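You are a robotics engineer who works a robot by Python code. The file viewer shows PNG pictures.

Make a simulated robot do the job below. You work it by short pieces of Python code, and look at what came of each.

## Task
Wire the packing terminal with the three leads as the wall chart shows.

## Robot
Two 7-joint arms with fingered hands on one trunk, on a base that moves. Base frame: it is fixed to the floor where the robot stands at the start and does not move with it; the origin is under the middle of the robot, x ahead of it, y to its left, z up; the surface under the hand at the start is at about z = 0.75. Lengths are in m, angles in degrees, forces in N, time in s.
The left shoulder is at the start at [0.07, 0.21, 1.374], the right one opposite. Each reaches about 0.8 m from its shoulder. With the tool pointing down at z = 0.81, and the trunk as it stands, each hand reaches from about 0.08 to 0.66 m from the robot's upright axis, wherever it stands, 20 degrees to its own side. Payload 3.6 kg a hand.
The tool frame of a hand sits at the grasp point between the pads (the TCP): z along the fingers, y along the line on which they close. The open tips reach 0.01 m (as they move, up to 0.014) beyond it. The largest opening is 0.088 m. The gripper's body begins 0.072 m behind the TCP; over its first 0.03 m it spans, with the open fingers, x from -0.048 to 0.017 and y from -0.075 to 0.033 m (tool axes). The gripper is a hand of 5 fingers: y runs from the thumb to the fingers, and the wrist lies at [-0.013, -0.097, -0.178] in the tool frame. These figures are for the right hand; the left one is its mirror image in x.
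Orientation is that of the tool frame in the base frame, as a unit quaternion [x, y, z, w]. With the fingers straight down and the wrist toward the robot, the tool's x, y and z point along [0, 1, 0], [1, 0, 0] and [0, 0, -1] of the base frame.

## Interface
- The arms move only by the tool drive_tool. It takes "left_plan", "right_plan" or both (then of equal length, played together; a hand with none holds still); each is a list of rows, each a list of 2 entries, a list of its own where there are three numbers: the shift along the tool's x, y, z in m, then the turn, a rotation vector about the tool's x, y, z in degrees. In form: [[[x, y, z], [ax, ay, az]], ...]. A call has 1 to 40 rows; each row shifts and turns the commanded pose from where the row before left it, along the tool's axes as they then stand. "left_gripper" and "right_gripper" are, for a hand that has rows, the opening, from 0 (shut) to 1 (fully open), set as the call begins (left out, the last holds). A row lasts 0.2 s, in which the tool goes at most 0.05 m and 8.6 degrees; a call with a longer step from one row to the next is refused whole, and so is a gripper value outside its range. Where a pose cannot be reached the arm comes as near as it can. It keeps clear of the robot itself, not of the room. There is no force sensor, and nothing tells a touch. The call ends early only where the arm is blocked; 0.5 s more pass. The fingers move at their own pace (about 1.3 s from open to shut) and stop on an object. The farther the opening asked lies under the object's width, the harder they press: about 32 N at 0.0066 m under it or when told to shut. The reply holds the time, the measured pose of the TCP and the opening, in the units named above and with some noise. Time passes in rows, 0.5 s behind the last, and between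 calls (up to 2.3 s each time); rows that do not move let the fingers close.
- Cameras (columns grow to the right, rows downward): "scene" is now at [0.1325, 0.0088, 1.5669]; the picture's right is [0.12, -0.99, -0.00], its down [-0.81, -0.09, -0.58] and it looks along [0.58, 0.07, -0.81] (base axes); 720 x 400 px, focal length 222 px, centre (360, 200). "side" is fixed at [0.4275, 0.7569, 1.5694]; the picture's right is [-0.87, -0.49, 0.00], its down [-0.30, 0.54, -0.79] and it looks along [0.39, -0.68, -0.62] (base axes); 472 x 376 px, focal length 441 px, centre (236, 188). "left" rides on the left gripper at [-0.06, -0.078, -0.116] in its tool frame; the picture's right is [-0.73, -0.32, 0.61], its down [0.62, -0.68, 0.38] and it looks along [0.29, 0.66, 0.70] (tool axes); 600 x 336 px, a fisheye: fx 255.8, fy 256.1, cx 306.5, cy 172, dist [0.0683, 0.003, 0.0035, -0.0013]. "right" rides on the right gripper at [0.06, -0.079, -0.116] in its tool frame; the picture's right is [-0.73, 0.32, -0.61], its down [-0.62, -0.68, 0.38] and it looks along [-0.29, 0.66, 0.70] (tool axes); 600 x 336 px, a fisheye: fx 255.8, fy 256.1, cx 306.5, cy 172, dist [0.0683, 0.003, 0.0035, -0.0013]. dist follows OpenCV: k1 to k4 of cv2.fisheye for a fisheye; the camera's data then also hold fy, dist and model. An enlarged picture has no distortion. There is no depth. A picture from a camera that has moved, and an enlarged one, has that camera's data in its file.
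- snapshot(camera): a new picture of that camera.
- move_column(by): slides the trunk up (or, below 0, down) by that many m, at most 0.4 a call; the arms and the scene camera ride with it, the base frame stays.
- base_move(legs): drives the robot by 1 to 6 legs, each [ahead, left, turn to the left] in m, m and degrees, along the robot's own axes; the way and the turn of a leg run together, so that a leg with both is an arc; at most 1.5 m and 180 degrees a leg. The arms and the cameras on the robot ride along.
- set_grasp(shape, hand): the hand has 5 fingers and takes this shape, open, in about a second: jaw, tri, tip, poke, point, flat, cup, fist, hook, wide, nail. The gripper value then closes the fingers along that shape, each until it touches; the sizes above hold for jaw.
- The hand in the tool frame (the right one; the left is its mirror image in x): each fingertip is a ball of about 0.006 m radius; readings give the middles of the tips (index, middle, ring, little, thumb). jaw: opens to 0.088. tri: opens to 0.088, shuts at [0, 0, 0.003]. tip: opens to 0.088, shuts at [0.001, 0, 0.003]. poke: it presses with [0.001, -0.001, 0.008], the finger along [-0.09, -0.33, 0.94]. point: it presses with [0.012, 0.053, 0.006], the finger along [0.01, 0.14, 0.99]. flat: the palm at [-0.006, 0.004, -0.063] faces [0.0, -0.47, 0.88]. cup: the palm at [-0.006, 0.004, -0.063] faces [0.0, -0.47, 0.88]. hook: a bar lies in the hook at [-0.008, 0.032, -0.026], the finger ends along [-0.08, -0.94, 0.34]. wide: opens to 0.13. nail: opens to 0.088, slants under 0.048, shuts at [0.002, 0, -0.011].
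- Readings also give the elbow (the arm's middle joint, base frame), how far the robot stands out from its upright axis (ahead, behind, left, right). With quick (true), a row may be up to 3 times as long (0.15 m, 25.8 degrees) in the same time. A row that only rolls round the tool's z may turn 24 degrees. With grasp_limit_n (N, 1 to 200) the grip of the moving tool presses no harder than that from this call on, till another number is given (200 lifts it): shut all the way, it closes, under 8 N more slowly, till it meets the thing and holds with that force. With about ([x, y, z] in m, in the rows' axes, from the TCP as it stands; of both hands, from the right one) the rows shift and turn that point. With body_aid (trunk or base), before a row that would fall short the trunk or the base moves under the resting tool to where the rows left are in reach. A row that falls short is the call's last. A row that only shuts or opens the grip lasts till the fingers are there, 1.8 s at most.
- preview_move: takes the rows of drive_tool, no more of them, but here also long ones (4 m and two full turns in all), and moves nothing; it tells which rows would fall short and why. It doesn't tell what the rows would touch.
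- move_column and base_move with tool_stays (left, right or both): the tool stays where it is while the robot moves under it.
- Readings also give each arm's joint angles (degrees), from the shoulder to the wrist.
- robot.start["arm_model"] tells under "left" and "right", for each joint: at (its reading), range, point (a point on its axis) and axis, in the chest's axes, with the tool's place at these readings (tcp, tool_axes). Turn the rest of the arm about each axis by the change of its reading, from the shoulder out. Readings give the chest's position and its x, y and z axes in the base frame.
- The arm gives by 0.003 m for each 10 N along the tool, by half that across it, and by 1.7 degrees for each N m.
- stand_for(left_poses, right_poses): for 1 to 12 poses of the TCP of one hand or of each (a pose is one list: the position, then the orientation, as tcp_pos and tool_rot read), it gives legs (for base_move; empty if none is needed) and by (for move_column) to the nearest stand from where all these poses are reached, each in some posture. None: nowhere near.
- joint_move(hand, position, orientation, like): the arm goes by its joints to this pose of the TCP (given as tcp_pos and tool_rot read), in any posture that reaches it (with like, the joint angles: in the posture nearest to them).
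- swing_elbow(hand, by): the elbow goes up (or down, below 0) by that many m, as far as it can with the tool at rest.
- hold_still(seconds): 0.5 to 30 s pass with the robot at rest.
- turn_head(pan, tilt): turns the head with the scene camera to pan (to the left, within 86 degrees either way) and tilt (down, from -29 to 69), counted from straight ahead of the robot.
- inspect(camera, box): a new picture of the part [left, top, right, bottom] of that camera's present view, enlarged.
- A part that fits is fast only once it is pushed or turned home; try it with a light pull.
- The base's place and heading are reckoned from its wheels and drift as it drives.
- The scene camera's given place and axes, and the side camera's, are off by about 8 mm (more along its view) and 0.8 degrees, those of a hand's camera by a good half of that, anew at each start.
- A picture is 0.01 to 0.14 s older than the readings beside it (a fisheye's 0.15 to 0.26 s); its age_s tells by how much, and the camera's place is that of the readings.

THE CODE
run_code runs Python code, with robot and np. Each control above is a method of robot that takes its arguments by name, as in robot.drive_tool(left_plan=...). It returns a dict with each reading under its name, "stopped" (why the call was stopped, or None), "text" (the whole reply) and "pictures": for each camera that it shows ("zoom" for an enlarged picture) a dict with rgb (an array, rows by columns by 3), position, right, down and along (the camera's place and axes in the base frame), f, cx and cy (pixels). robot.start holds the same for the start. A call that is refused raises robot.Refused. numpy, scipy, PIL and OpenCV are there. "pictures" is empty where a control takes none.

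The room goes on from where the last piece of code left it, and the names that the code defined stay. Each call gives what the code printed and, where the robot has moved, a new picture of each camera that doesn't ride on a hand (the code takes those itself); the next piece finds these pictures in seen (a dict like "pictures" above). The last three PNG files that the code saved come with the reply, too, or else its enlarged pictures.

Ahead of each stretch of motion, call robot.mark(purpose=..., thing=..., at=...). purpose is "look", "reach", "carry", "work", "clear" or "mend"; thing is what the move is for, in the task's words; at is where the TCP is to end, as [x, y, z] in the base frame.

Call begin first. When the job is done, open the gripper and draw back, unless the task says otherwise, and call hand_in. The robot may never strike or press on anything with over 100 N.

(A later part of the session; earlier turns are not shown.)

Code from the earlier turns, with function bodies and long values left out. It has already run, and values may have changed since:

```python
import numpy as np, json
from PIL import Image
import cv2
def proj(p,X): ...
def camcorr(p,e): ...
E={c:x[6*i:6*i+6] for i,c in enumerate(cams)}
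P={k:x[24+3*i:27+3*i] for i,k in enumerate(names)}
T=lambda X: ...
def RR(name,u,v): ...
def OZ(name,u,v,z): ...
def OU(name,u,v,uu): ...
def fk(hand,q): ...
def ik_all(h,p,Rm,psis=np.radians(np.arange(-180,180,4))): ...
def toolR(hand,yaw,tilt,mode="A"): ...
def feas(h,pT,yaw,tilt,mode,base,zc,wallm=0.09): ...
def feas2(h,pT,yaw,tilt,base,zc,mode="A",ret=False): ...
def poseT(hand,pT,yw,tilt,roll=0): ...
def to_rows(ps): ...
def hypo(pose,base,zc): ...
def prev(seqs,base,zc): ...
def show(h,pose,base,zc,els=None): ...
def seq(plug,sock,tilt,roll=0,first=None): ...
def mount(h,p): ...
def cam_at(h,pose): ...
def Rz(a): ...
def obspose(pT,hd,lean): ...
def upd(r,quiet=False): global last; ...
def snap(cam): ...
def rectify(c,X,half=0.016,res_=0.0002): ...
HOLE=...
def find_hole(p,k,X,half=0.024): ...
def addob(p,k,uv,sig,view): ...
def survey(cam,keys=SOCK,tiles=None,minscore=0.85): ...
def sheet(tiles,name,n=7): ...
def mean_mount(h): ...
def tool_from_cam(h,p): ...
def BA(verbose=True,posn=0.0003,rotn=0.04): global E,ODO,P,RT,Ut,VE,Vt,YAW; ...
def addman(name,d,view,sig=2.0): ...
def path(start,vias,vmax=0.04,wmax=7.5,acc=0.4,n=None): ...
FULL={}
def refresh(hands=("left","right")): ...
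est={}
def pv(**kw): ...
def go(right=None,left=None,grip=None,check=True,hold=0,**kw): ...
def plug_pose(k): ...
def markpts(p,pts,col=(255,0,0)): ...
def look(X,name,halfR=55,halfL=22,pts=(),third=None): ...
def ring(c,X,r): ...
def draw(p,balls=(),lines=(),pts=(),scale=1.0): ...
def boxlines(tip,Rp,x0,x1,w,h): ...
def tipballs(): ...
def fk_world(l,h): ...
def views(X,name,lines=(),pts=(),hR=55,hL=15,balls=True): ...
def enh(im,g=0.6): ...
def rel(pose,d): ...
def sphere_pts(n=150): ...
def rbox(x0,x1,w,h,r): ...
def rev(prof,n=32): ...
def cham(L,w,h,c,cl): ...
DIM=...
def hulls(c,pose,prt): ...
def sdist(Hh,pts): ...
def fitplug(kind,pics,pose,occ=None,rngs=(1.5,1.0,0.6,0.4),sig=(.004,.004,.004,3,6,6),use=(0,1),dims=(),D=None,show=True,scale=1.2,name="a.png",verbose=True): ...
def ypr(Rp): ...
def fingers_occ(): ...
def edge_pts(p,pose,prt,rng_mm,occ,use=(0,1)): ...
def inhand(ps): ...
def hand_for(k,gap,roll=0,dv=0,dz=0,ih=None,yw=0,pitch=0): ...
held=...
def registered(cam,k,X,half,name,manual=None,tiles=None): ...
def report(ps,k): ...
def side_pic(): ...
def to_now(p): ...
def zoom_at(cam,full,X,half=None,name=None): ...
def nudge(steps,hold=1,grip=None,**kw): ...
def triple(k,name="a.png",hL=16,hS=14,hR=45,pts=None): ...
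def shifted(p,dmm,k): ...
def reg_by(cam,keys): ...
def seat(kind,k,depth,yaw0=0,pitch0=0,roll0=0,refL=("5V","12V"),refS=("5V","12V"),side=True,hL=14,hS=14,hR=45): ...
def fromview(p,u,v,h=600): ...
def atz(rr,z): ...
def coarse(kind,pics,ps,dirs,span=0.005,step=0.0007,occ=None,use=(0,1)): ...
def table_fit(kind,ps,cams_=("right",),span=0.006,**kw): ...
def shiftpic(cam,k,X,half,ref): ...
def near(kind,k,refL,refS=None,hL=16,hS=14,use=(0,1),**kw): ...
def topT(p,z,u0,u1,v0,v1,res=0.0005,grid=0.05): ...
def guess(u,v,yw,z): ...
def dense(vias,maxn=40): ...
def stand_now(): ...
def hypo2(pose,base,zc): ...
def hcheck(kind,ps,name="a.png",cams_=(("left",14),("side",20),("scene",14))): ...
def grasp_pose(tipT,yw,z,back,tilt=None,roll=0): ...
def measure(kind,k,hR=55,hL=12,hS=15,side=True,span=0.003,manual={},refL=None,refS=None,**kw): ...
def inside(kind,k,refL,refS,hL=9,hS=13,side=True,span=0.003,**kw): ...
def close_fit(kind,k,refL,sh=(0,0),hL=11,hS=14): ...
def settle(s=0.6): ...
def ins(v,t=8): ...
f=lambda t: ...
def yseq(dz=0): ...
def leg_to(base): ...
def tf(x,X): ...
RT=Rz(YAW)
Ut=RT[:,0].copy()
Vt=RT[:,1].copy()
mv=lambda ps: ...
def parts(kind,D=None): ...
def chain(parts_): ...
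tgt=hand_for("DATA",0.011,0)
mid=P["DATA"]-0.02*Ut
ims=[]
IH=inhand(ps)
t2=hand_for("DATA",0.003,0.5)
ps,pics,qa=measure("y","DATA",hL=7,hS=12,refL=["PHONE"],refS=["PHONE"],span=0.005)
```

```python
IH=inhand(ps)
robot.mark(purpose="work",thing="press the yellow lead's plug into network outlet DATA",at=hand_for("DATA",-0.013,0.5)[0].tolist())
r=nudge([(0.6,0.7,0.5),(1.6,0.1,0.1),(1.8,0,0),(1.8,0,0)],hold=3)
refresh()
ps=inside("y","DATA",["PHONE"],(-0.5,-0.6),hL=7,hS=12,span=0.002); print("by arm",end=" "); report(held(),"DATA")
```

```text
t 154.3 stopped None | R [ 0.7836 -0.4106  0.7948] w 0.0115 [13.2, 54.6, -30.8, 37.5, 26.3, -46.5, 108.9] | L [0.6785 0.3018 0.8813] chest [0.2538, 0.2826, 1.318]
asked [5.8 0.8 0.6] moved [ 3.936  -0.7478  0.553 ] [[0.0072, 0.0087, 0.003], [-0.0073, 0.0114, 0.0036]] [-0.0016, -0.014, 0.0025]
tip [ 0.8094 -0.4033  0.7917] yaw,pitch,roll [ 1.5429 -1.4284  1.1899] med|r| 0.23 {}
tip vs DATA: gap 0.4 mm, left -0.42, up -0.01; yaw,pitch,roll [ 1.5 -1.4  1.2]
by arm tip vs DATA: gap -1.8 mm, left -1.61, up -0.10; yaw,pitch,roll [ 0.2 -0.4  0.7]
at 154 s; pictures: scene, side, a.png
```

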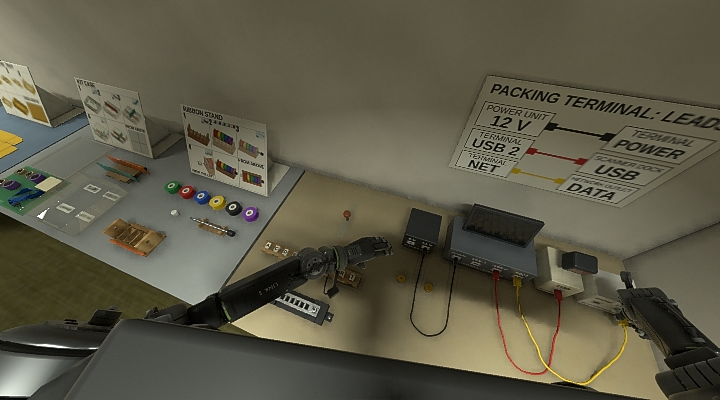

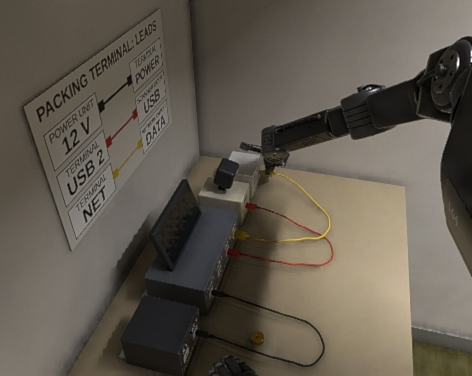

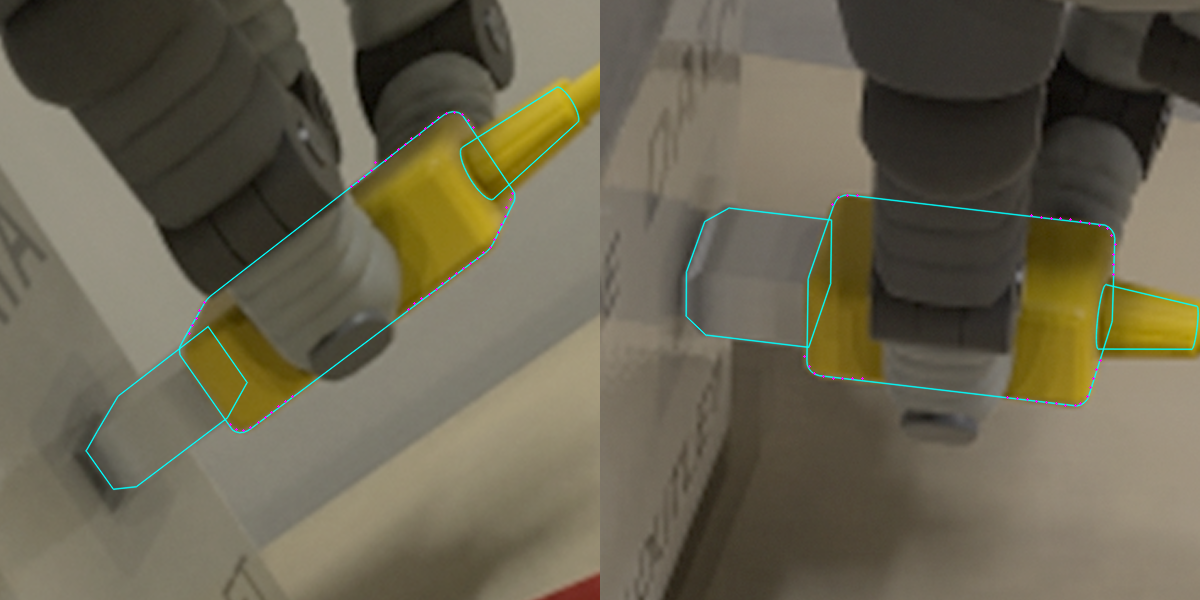

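```python
refresh(); FULL["side"]=to_now(snap("side")); FULL["scene"]=snap("scene")
print(HOLE, DIM["y"])
def holeview(k,ps,kind="y",hL=4,hS=7,name="b.png",ref=["PHONE"],gam=1.0):
    ims=[]
    for cam,hf in (("left",hL),("side",hS)):
        p=shiftpic(cam,k,P[k]-0.006*Ut,hf,ref); c=camcorr(p,E[cam]); H_,W_=p["rgb"].shape[:2]
        ce=proj(c,P[k]-0.004*Ut)[0]; s=p["f"]/((P[k]-c["position"])@c["along"])/1000; kk=600/(30*s)
        M=np.array([[kk,0,300-kk*ce[0]],[0,kk,300-kk*ce[1]]]); raw=cv2.warpAffine(p["rgb"],M,(600,600),flags=cv2.INTER_CUBIC).astype(np.float32)
        lo,hi=np.percentile(raw.mean(-1)[200:400,200:400],(0.3,99.7)); raw=np.clip((raw-lo+8)/(hi-lo+20),0,1)*255; im=raw.astype(np.uint8); im2=im.copy()
        W=lambda q:np.round(((q-ce)*kk+300)*16).astype(np.int32)
        w,h=HOLE[k]; cs=np.array([P[k]+a*w/2000*Vt+np.array([0,0,b*h/2000]) for a,b in ((1,1),(1,-1),(-1,-1),(-1,1))])
        cv2.polylines(im2,[W(np.array([proj(c,x)[0] for x in cs]))],True,(255,0,0),1,cv2.LINE_AA,4)
        for hh in hulls(c,ps,parts(kind)): cv2.polylines(im2,[W(hh)],True,(0,255,255),1,cv2.LINE_AA,4)
        ims.append(np.vstack([im,im2]))
        d=T(P[k]-c["position"]); print(cam,"view dir",d/np.linalg.norm(d),np.linalg.norm(d))
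    Image.fromarray(np.hstack(ims)).save(name)
holeview("DATA",ps)
p=zoom_at("scene",FULL["scene"],P["DATA"]-0.02*Ut,14,"sc"); Image.fromarray(enh(draw(p,pts=[P["DATA"],P["PHONE"]],scale=1.5),0.7)).save("c.png")
Image.fromarray(FULL["right"]["rgb"]).resize((1200,672),Image.LANCZOS).save("d.png")
```

```text
{'5V': (7.3, 7.3), '12V': (7.3, 7.3), 'POWER': (7.3, 7.3), 'USB1': (13.8, 6.2), 'USB2': (13.8, 6.2), 'USB': (13.8, 6.2), 'NET': (13.6, 10), 'PHONE': (13.6, 10), 'DATA': (13.6, 10)} {'nl': 13.0, 'nw': 11.7, 'nh': 7.9, 'bl': 29.2, 'bw': 16.2, 'bh': 12.9, 'r': 1.5}
left view dir [ 0.3111 -0.9342 -0.1748] 0.8212832323308052
side view dir [ 0.1694 -0.7909 -0.588 ] 1.3154629006757503
at 154 s; pictures: b.png, c.png, d.png
```

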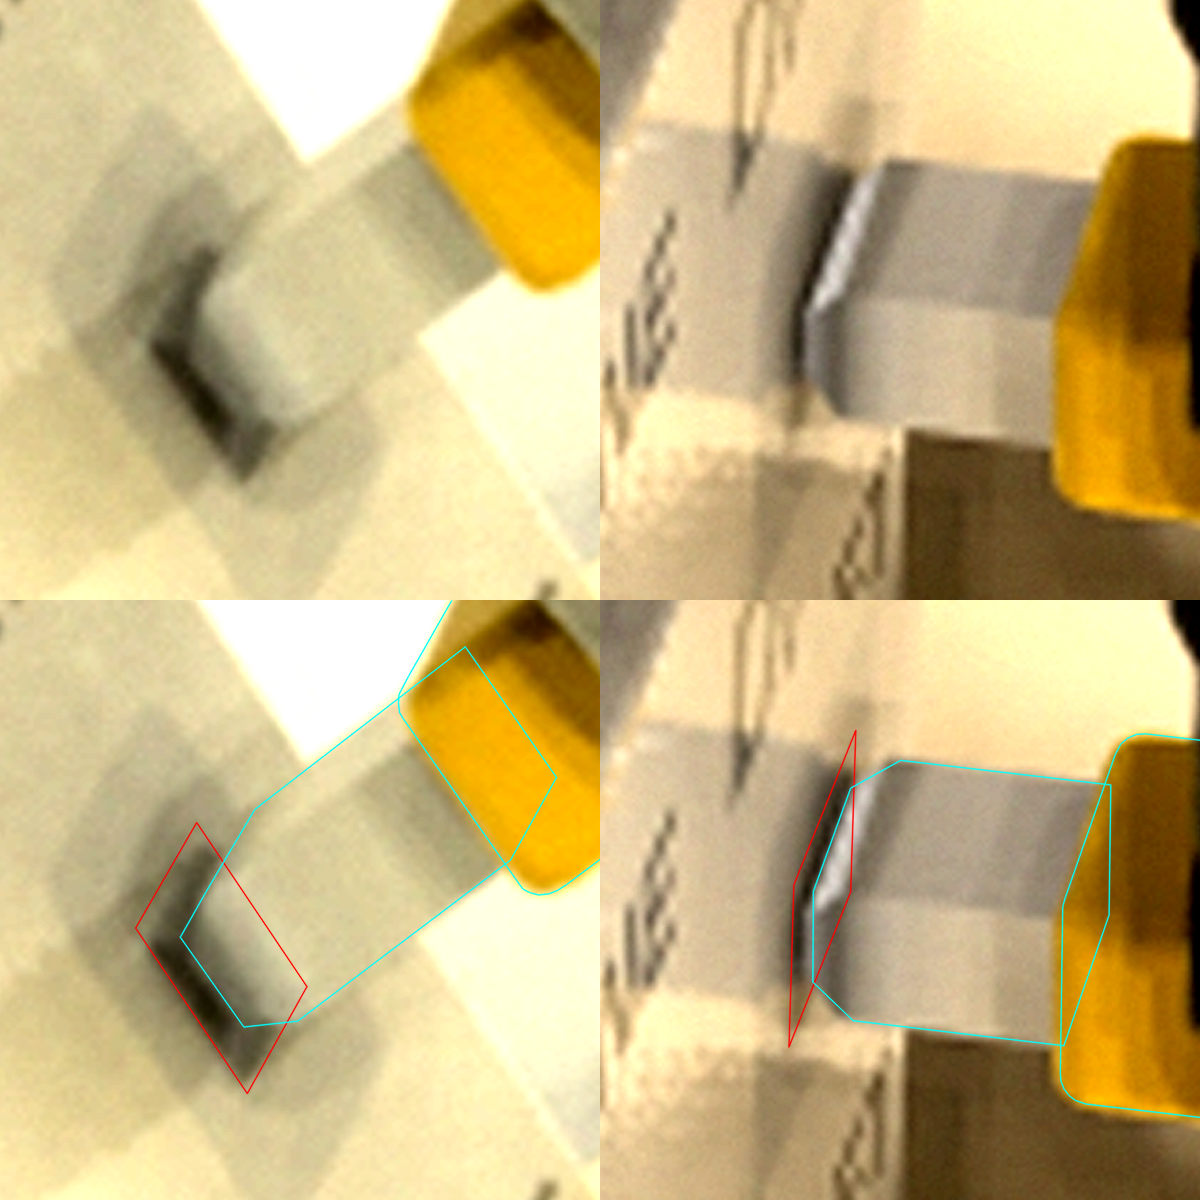

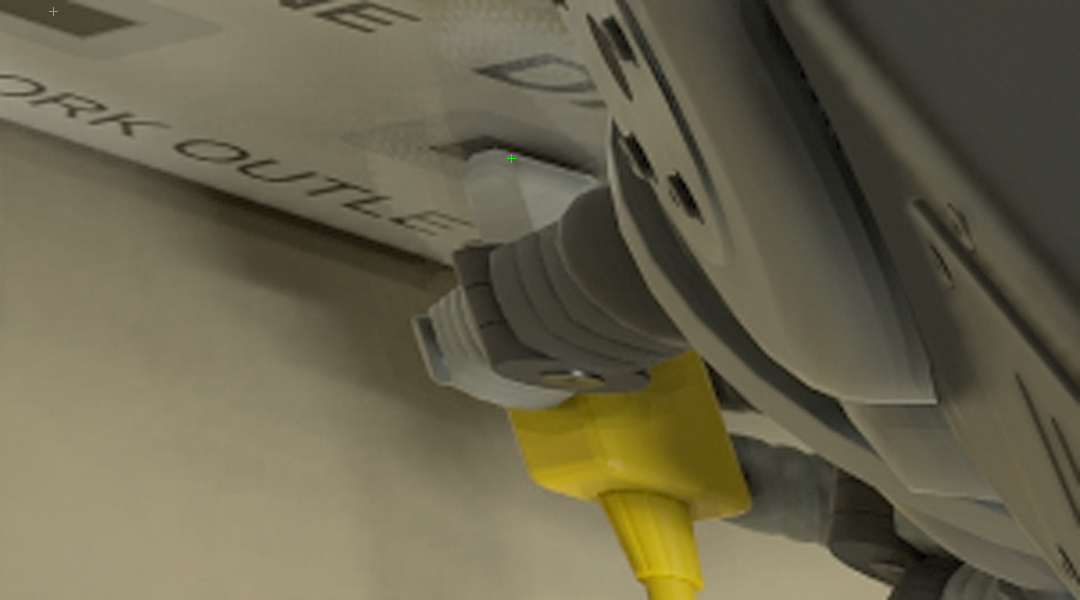

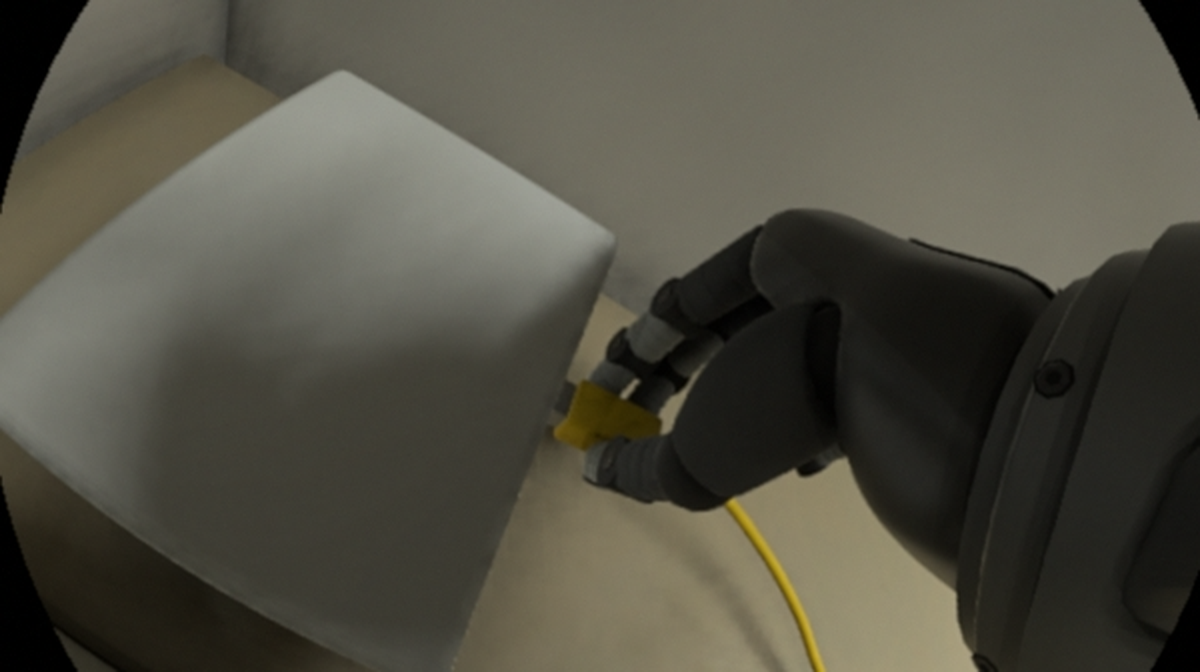

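```python
refresh(); FULL["side"]=to_now(snap("side")); FULL["scene"]=snap("scene")
k="DATA"; mid=P[k]-0.018*Ut
for cam in ("left","side","scene"): print(cam,reg_by(cam,["PHONE"]),reg_by(cam,["PHONE"]))
pL=shifted(shiftpic("left",k,mid,5,["PHONE"]),(0.35,0.15),k)
pS=shifted(zoom_at("side",FULL["side"],mid,11,"side_m"),(-0.45,-0.65),k)
pC=shiftpic("scene",k,mid,9,["PHONE"])
for pics,nm in (([pL,pS],"f.png"),([pL,pS,pC],"g.png"),([pL,pC],"h.png")):
    q=fitplug("y",pics,ps,rngs=(1.0,0.8,0.6,0.4),sig=(.004,.004,.004,2,3,3),name=nm); report(q,k)
    q=fitplug("y",pics,ps,rngs=(1.0,0.8,0.6,0.4),sig=(.004,.004,.004,2,3,3),use=(1,),show=False); report(q,k)
```

```text
left [('PHONE', array([-0.0029,  0.0023]))] [('PHONE', array([-0.0029,  0.0023]))]
side [('PHONE', array([-0.0003, -0.0005]))] [('PHONE', array([-0.0003, -0.0005]))]
scene [('PHONE', array([-0.0001,  0.0001]))] [('PHONE', array([-0.0001,  0.0001]))]
tip [ 0.8093 -0.4026  0.7922] yaw,pitch,roll [ 1.2675 -1.5214  0.2692] med|r| 0.47 {}
tip vs DATA: gap 0.5 mm, left 0.19, up 0.41; yaw,pitch,roll [ 1.3 -1.5  0.3]
tip [ 0.8092 -0.4023  0.7922] yaw,pitch,roll [ 1.8382 -1.474   1.183 ] med|r| 0.31 {}
tip vs DATA: gap 0.6 mm, left 0.52, up 0.45; yaw,pitch,roll [ 1.8 -1.5  1.2]
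tip [ 0.8092 -0.4029  0.792 ] yaw,pitch,roll [ 1.0915 -1.6756  0.3123] med|r| 0.49 {}
tip vs DATA: gap 0.6 mm, left -0.08, up 0.27; yaw,pitch,roll [ 1.1 -1.7  0.3]
tip [ 0.8092 -0.4032  0.7921] yaw,pitch,roll [ 0.6931 -1.55    1.1482] med|r| 0.27 {}
tip vs DATA: gap 0.6 mm, left -0.32, up 0.35; yaw,pitch,roll [ 0.7 -1.5  1.1]
tip [ 0.8093 -0.4035  0.7919] yaw,pitch,roll [ 3.7411 -1.345   0.5508] med|r| 0.49 {}
tip vs DATA: gap 0.4 mm, left -0.65, up 0.15; yaw,pitch,roll [ 3.7 -1.3  0.6]
tip [ 0.8094 -0.4036  0.7921] yaw,pitch,roll [ 3.6959 -0.8454  0.8581] med|r| 0.31 {}
tip vs DATA: gap 0.3 mm, left -0.79, up 0.37; yaw,pitch,roll [ 3.7 -0.8  0.9]
at 154 s; pictures: f.png, g.png, h.png
```

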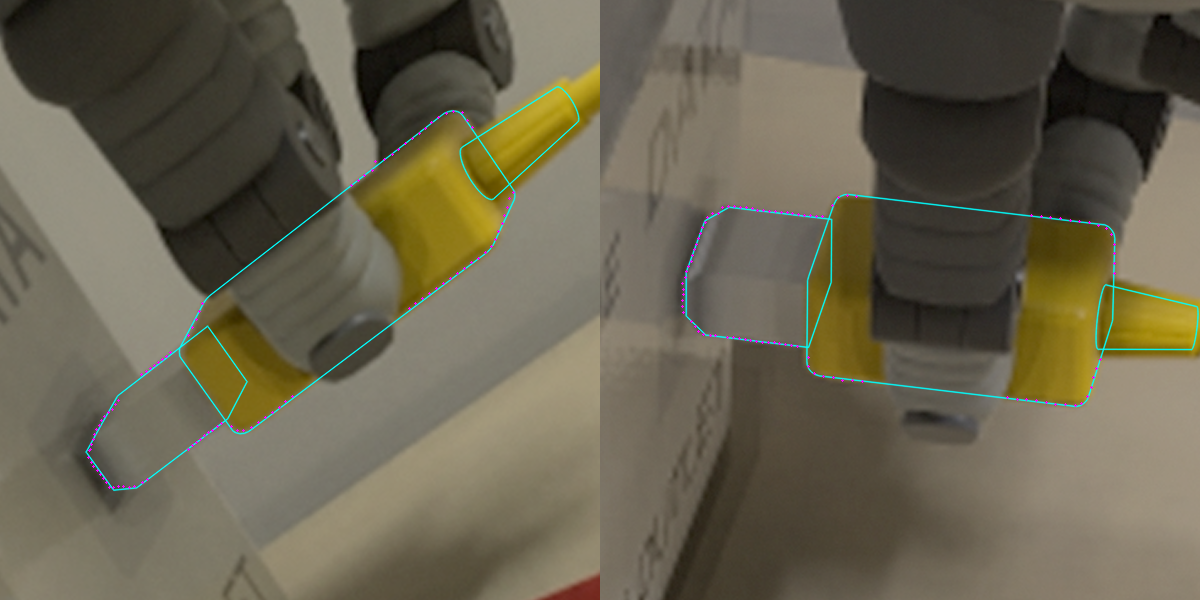

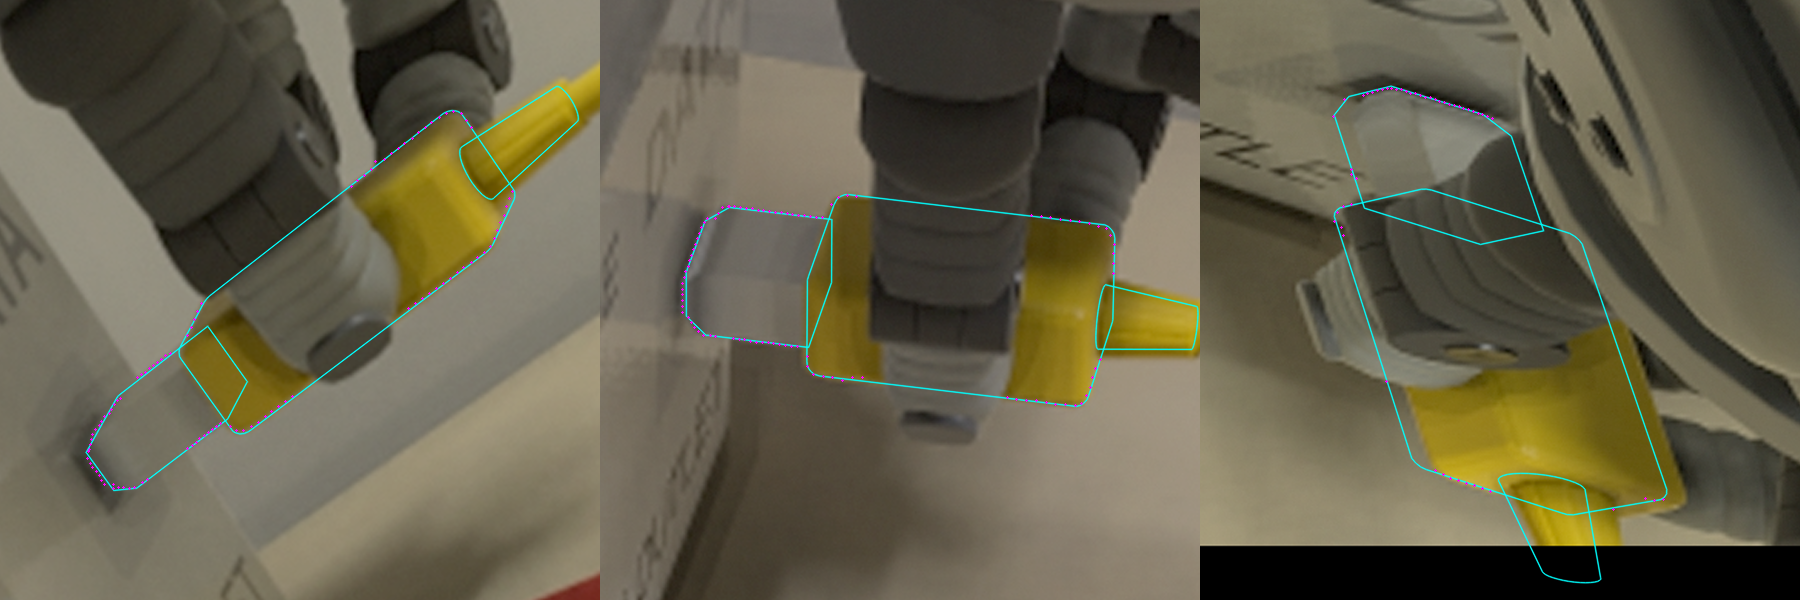

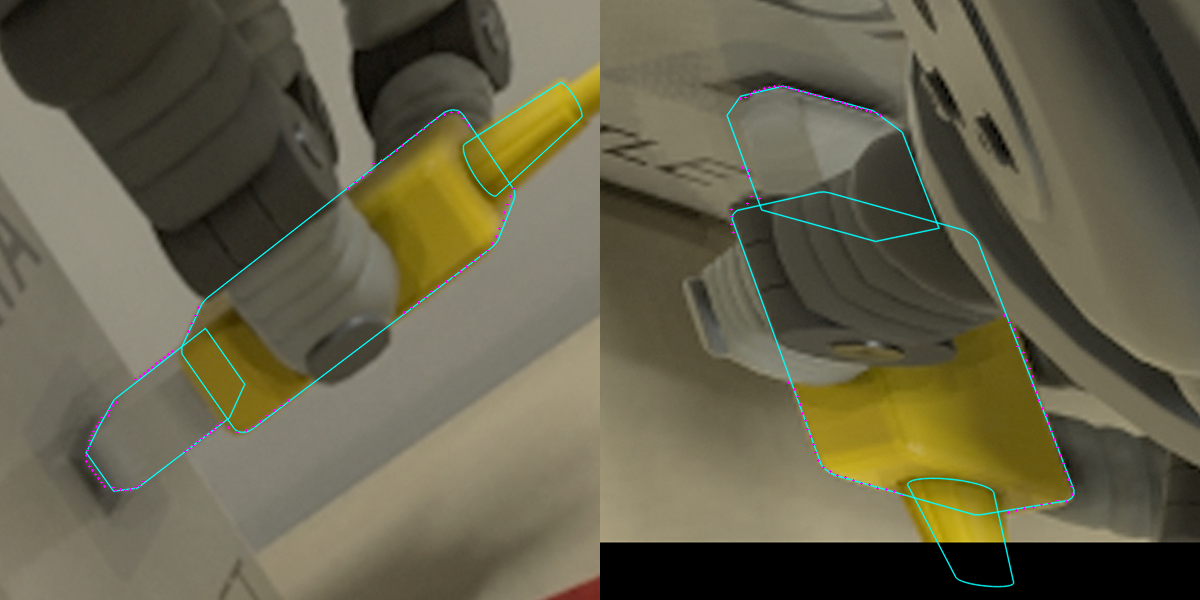

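```python
q3=fitplug("y",[pL,pS,pC],q,rngs=(1.0,0.8,0.6,0.4),sig=(.004,.004,.004,2,3,3),show=False); report(q3,k)
def hv(pics,k,ps,wh=(12.6,8.8),name="b.png",fov=26,kind="y"):
    ims=[]
    for p in pics:
        c=camcorr(p,E[p["cam"]])
        ce=proj(c,P[k]-0.003*Ut)[0]; s=p["f"]/((P[k]-c["position"])@c["along"])/1000; kk=600/(fov*s)
        M=np.array([[kk,0,300-kk*ce[0]],[0,kk,300-kk*ce[1]]]); raw=cv2.warpAffine(p["rgb"],M,(600,600),flags=cv2.INTER_CUBIC).astype(np.float32)
        lo,hi=np.percentile(raw.mean(-1)[180:420,180:420],(0.3,99.7)); raw=np.clip((raw-lo+8)/(hi-lo+30),0,1)*255; im=raw.astype(np.uint8); im2=im.copy()
        W=lambda q:np.round(((q-ce)*kk+300)*16).astype(np.int32)
        w,h=wh; cs=np.array([P[k]+a*w/2000*Vt+np.array([0,0,b*h/2000]) for a,b in ((1,1),(1,-1),(-1,-1),(-1,1))])
        cv2.polylines(im2,[W(np.array([proj(c,x)[0] for x in cs]))],True,(255,0,0),1,cv2.LINE_AA,4)
        if ps is not None:
            for hh in hulls(c,ps,parts(kind)): cv2.polylines(im2,[W(hh)],True,(0,255,255),1,cv2.LINE_AA,4)
        ims.append(np.vstack([im,im2])); d=T(P[k]-c["position"]); print(p["cam"],(d/np.linalg.norm(d)).round(3))
    Image.fromarray(np.hstack(ims)).save(name)
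hv([pL,pS,pC],"DATA",q3)
pp=[shiftpic(c_,"PHONE",P["PHONE"],h_,["PHONE"]) for c_,h_ in (("left",5),("side",11),("scene",9))]
hv(pp,"PHONE",None,name="c.png")
```

```text
tip [ 0.8093 -0.4028  0.7918] yaw,pitch,roll [ 4.8115 -1.386   0.6525] med|r| 0.59 {}
tip vs DATA: gap 0.5 mm, left 0.03, up 0.11; yaw,pitch,roll [ 4.8 -1.4  0.7]
left [ 0.311 -0.934 -0.175]
side [ 0.169 -0.791 -0.588]
scene [ 0.362 -0.628 -0.688]
left [ 0.331 -0.925 -0.186]
side [ 0.175 -0.775 -0.607]
scene [ 0.374 -0.596 -0.711]
at 154 s; pictures: b.png, c.png
```

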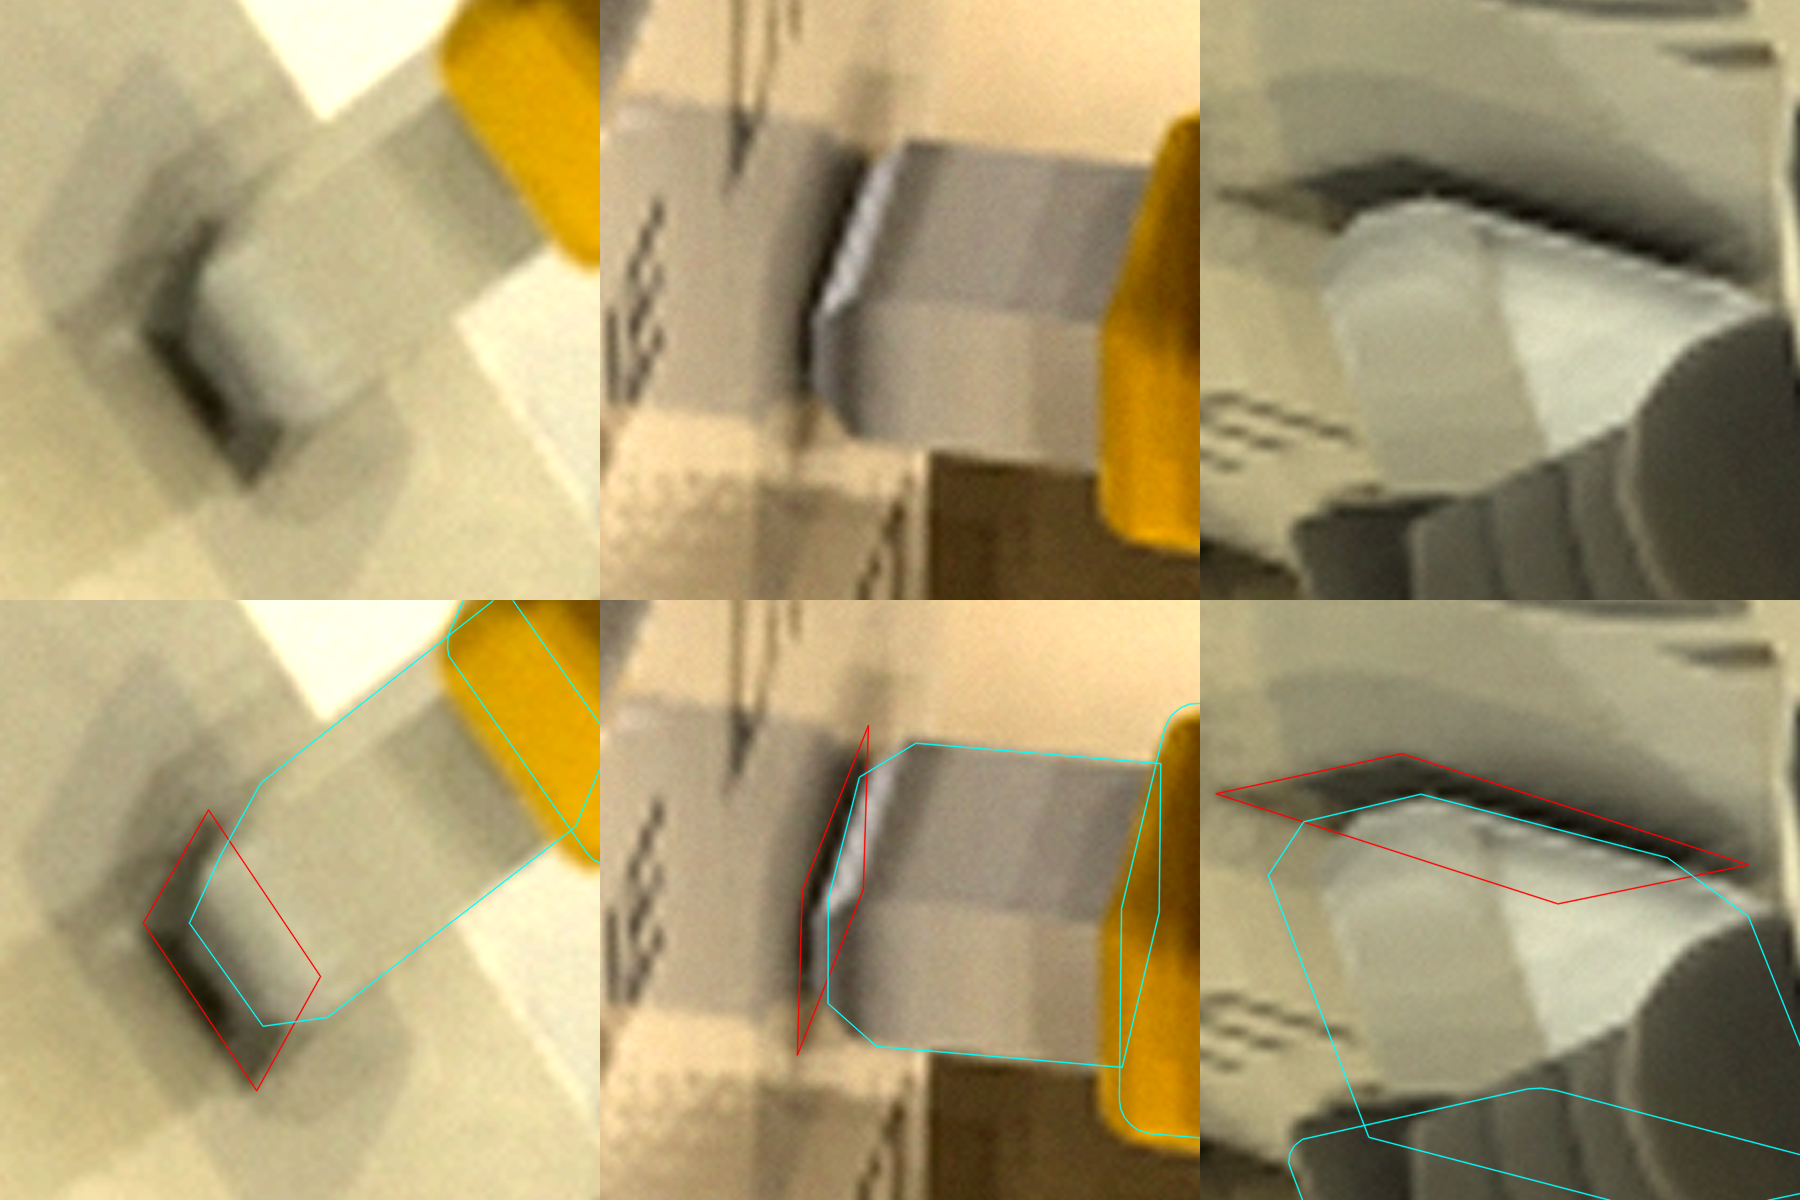

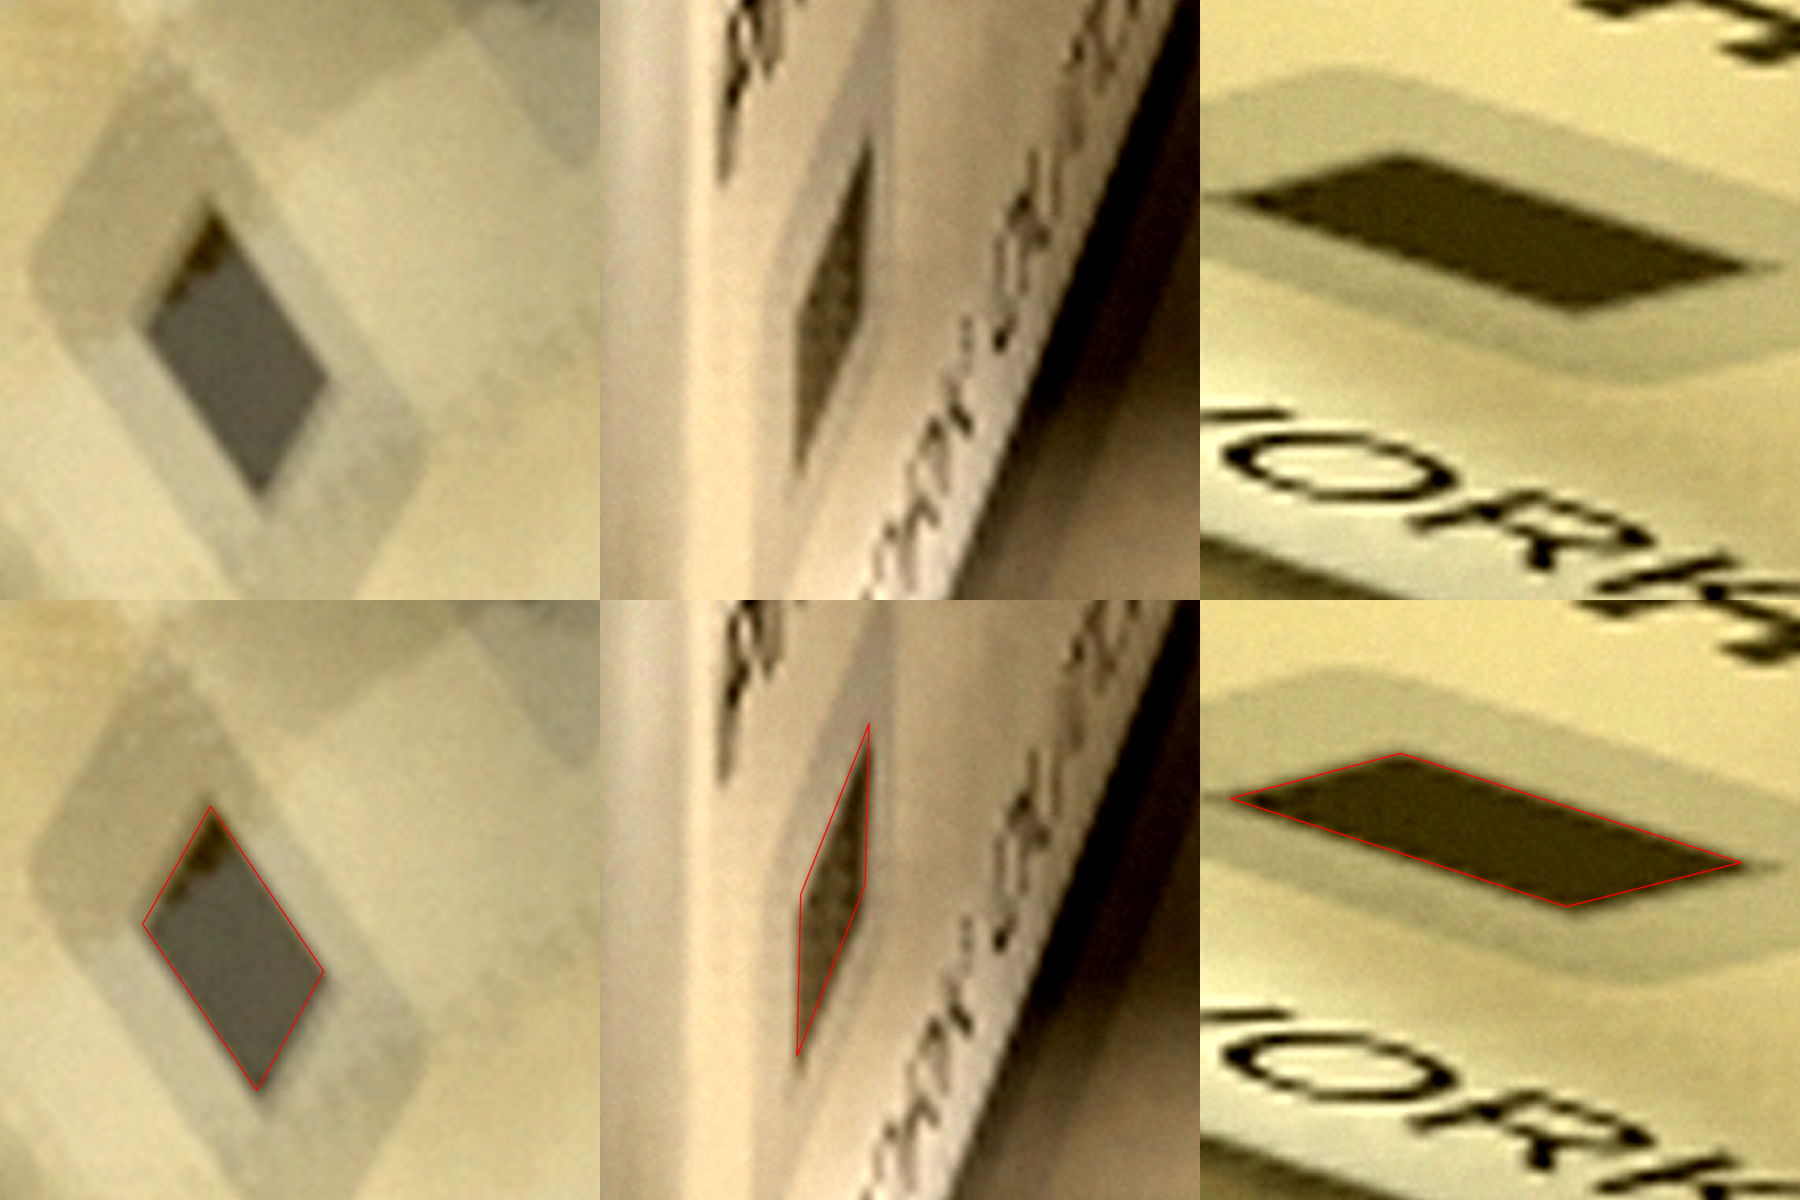

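```python
robot.mark(purpose="mend",thing="centre the yellow lead's plug on network outlet DATA",at=(est["right"][0]+RT@np.array([-0.003,0.0025,0])).tolist())
r=nudge([(-2.5,0.2,-0.1),(-2.3,0.7,-0.1),(-0.3,0.6,-0.1)],hold=3)
def three(k="DATA"):
    refresh(); FULL["side"]=to_now(snap("side")); FULL["scene"]=snap("scene"); mid=P[k]-0.018*Ut
    return [shifted(shiftpic("left",k,mid,5,["PHONE"]),(0.1,0.1),k),shifted(zoom_at("side",FULL["side"],mid,11,"side_m"),(-0.45,-0.3),k),shifted(shiftpic("scene",k,mid,9,["PHONE"]),(0.1,0.15),k)]
pics=three(); h=held(); report(h,"DATA")
h=(P["DATA"]-0.001*Ut,h[1])
h=coarse("y",pics,h,[Ut,Vt,np.array([0,0,1.])],0.002,0.0005)
q3=fitplug("y",pics,h,rngs=(1.0,0.8,0.6,0.4),sig=(.004,.004,.004,2,3,3)); report(q3,"DATA")
hv(pics,"DATA",q3)
```

```text
t 155.6 stopped None | R [ 0.7799 -0.4071  0.7958] w 0.0116 [10.7, 55.8, -30.4, 40.9, 26.3, -47.4, 111.0] | L [0.6789 0.3021 0.881 ] chest [0.2546, 0.2824, 1.3188]
asked [-5.1  1.5 -0.3] moved [-2.3353  2.7333  0.4246] [[0.0076, 0.0102, 0.0023], [-0.0073, 0.0114, 0.0036]] [0.0011, -0.0145, 0.0038]
tip vs DATA: gap 0.5 mm, left 1.11, up 0.42; yaw,pitch,roll [ 0.2 -0.3  0.8]
tip [ 0.8085 -0.4026  0.7934] yaw,pitch,roll [-0.0385  1.0192  0.0438] med|r| 0.5 {}
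tip vs DATA: gap 1.3 mm, left 0.22, up 1.65; yaw,pitch,roll [-0.  1.  0.]
left [ 0.311 -0.934 -0.174]
side [ 0.169 -0.791 -0.588]
scene [ 0.361 -0.629 -0.689]
at 156 s; pictures: scene, side, a.png, b.png
```

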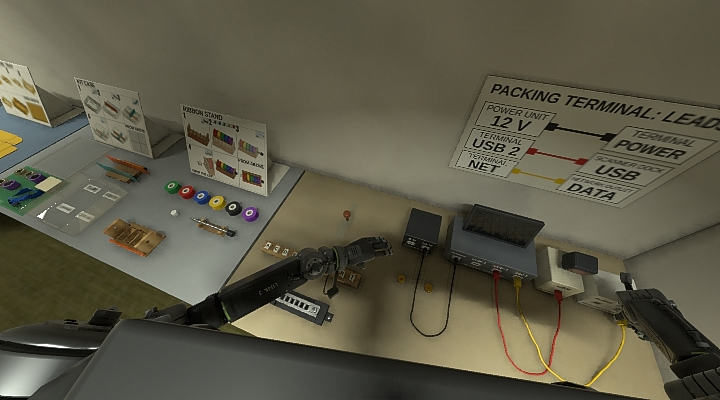

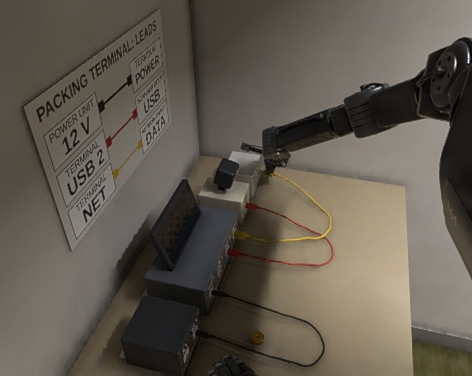

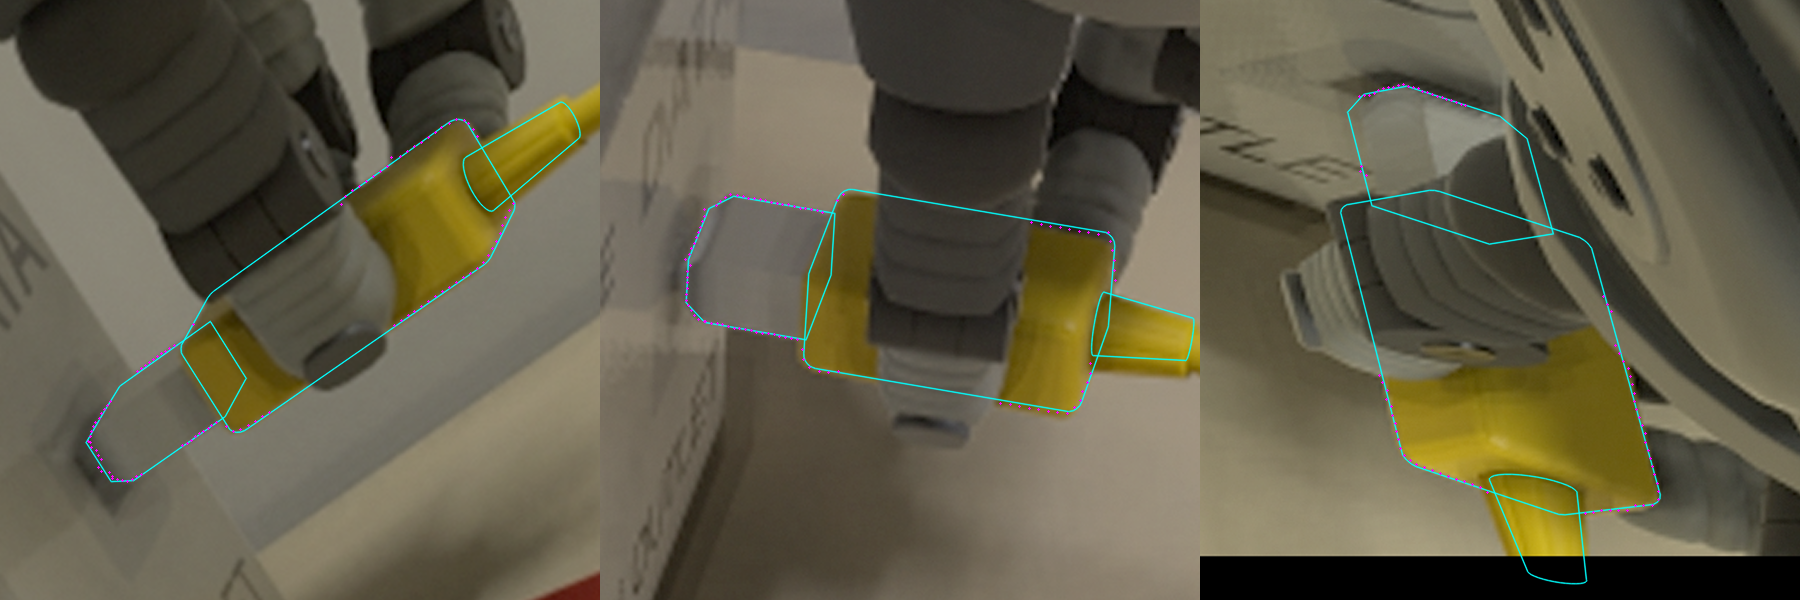

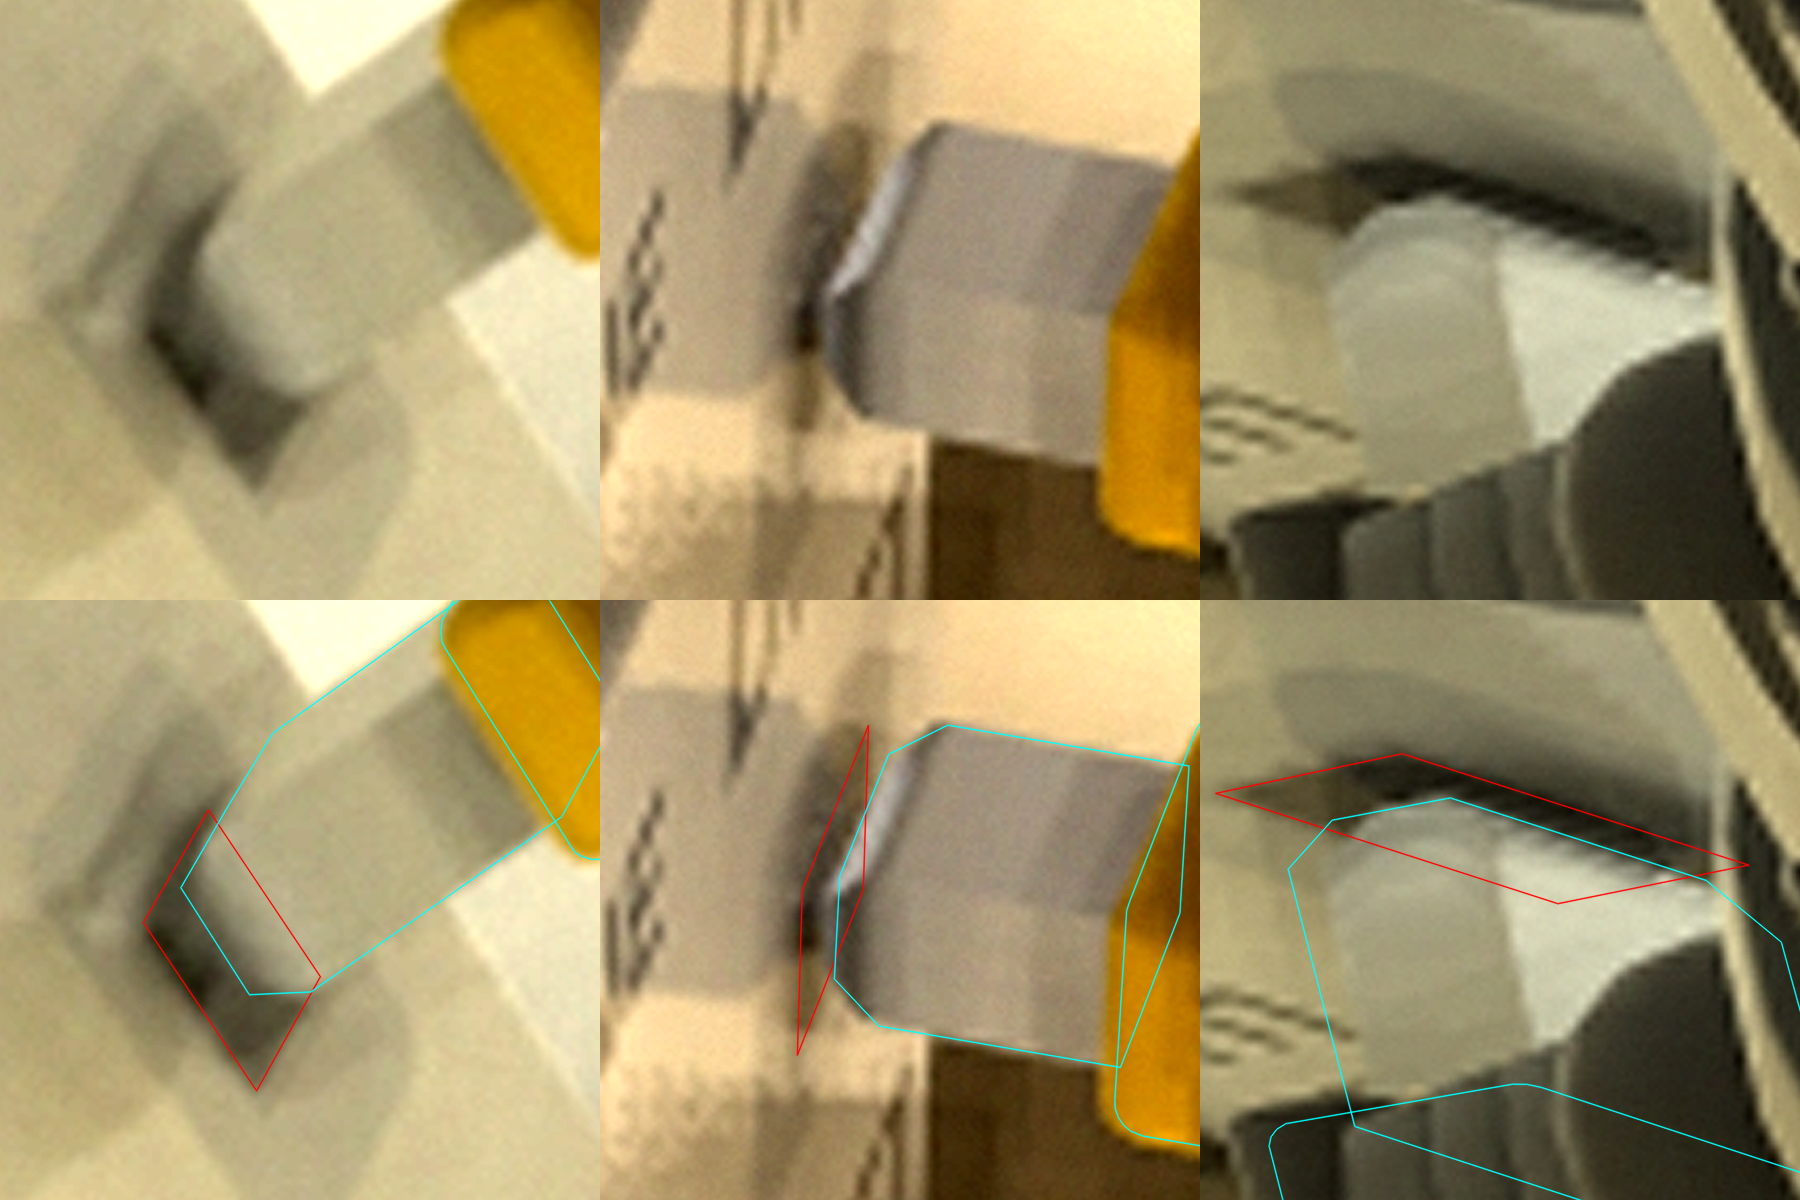

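```python
IH=inhand((q3[0]+RT@np.array([0,-0.0013,-0.0003]),q3[1]))
robot.mark(purpose="work",thing="press the yellow lead's plug into network outlet DATA",at=hand_for("DATA",-0.013,0.5)[0].tolist())
r=nudge([(0.2,0.8,-0.7),(0.7,0.6,-0.5),(1.6,0,0),(1.9,0,0)],hold=3)
pics=three(); h=held(); report(h,"DATA")
h=coarse("y",pics,h,[Ut,Vt,np.array([0,0,1.])],0.003,0.0006,use=(1,))
q3=fitplug("y",pics,h,rngs=(1.0,0.8,0.6,0.4),sig=(.004,.004,.004,2,3,3),use=(1,)); report(q3,"DATA")
hv(pics,"DATA",q3)
```

```text
t 157.1 stopped None | R [ 0.7831 -0.4064  0.793 ] w 0.0086 [12.4, 54.6, -30.7, 38.6, 25.8, -46.9, 110.0] | L [0.6786 0.302  0.8811] chest [0.2543, 0.2823, 1.3188]
asked [ 4.4  1.4 -1.2] moved [ 2.3458  1.4081 -1.281 ] [[0.0077, 0.0096, 0.0037], [-0.0086, 0.0106, 0.0038]] [-0.0011, -0.0133, 0.0032]
tip vs DATA: gap -1.1 mm, left 0.29, up 0.05; yaw,pitch,roll [-0.1  1.   0. ]
tip [ 0.8117 -0.4012  0.7916] yaw,pitch,roll [1.2959 3.3717 1.1418] med|r| 0.55 {}
tip vs DATA: gap -1.9 mm, left 1.65, up -0.13; yaw,pitch,roll [1.3 3.4 1.1]
left [ 0.311 -0.934 -0.175]
side [ 0.169 -0.791 -0.588]
scene [ 0.362 -0.629 -0.689]
at 157 s; pictures: scene, side, a.png, b.png
```

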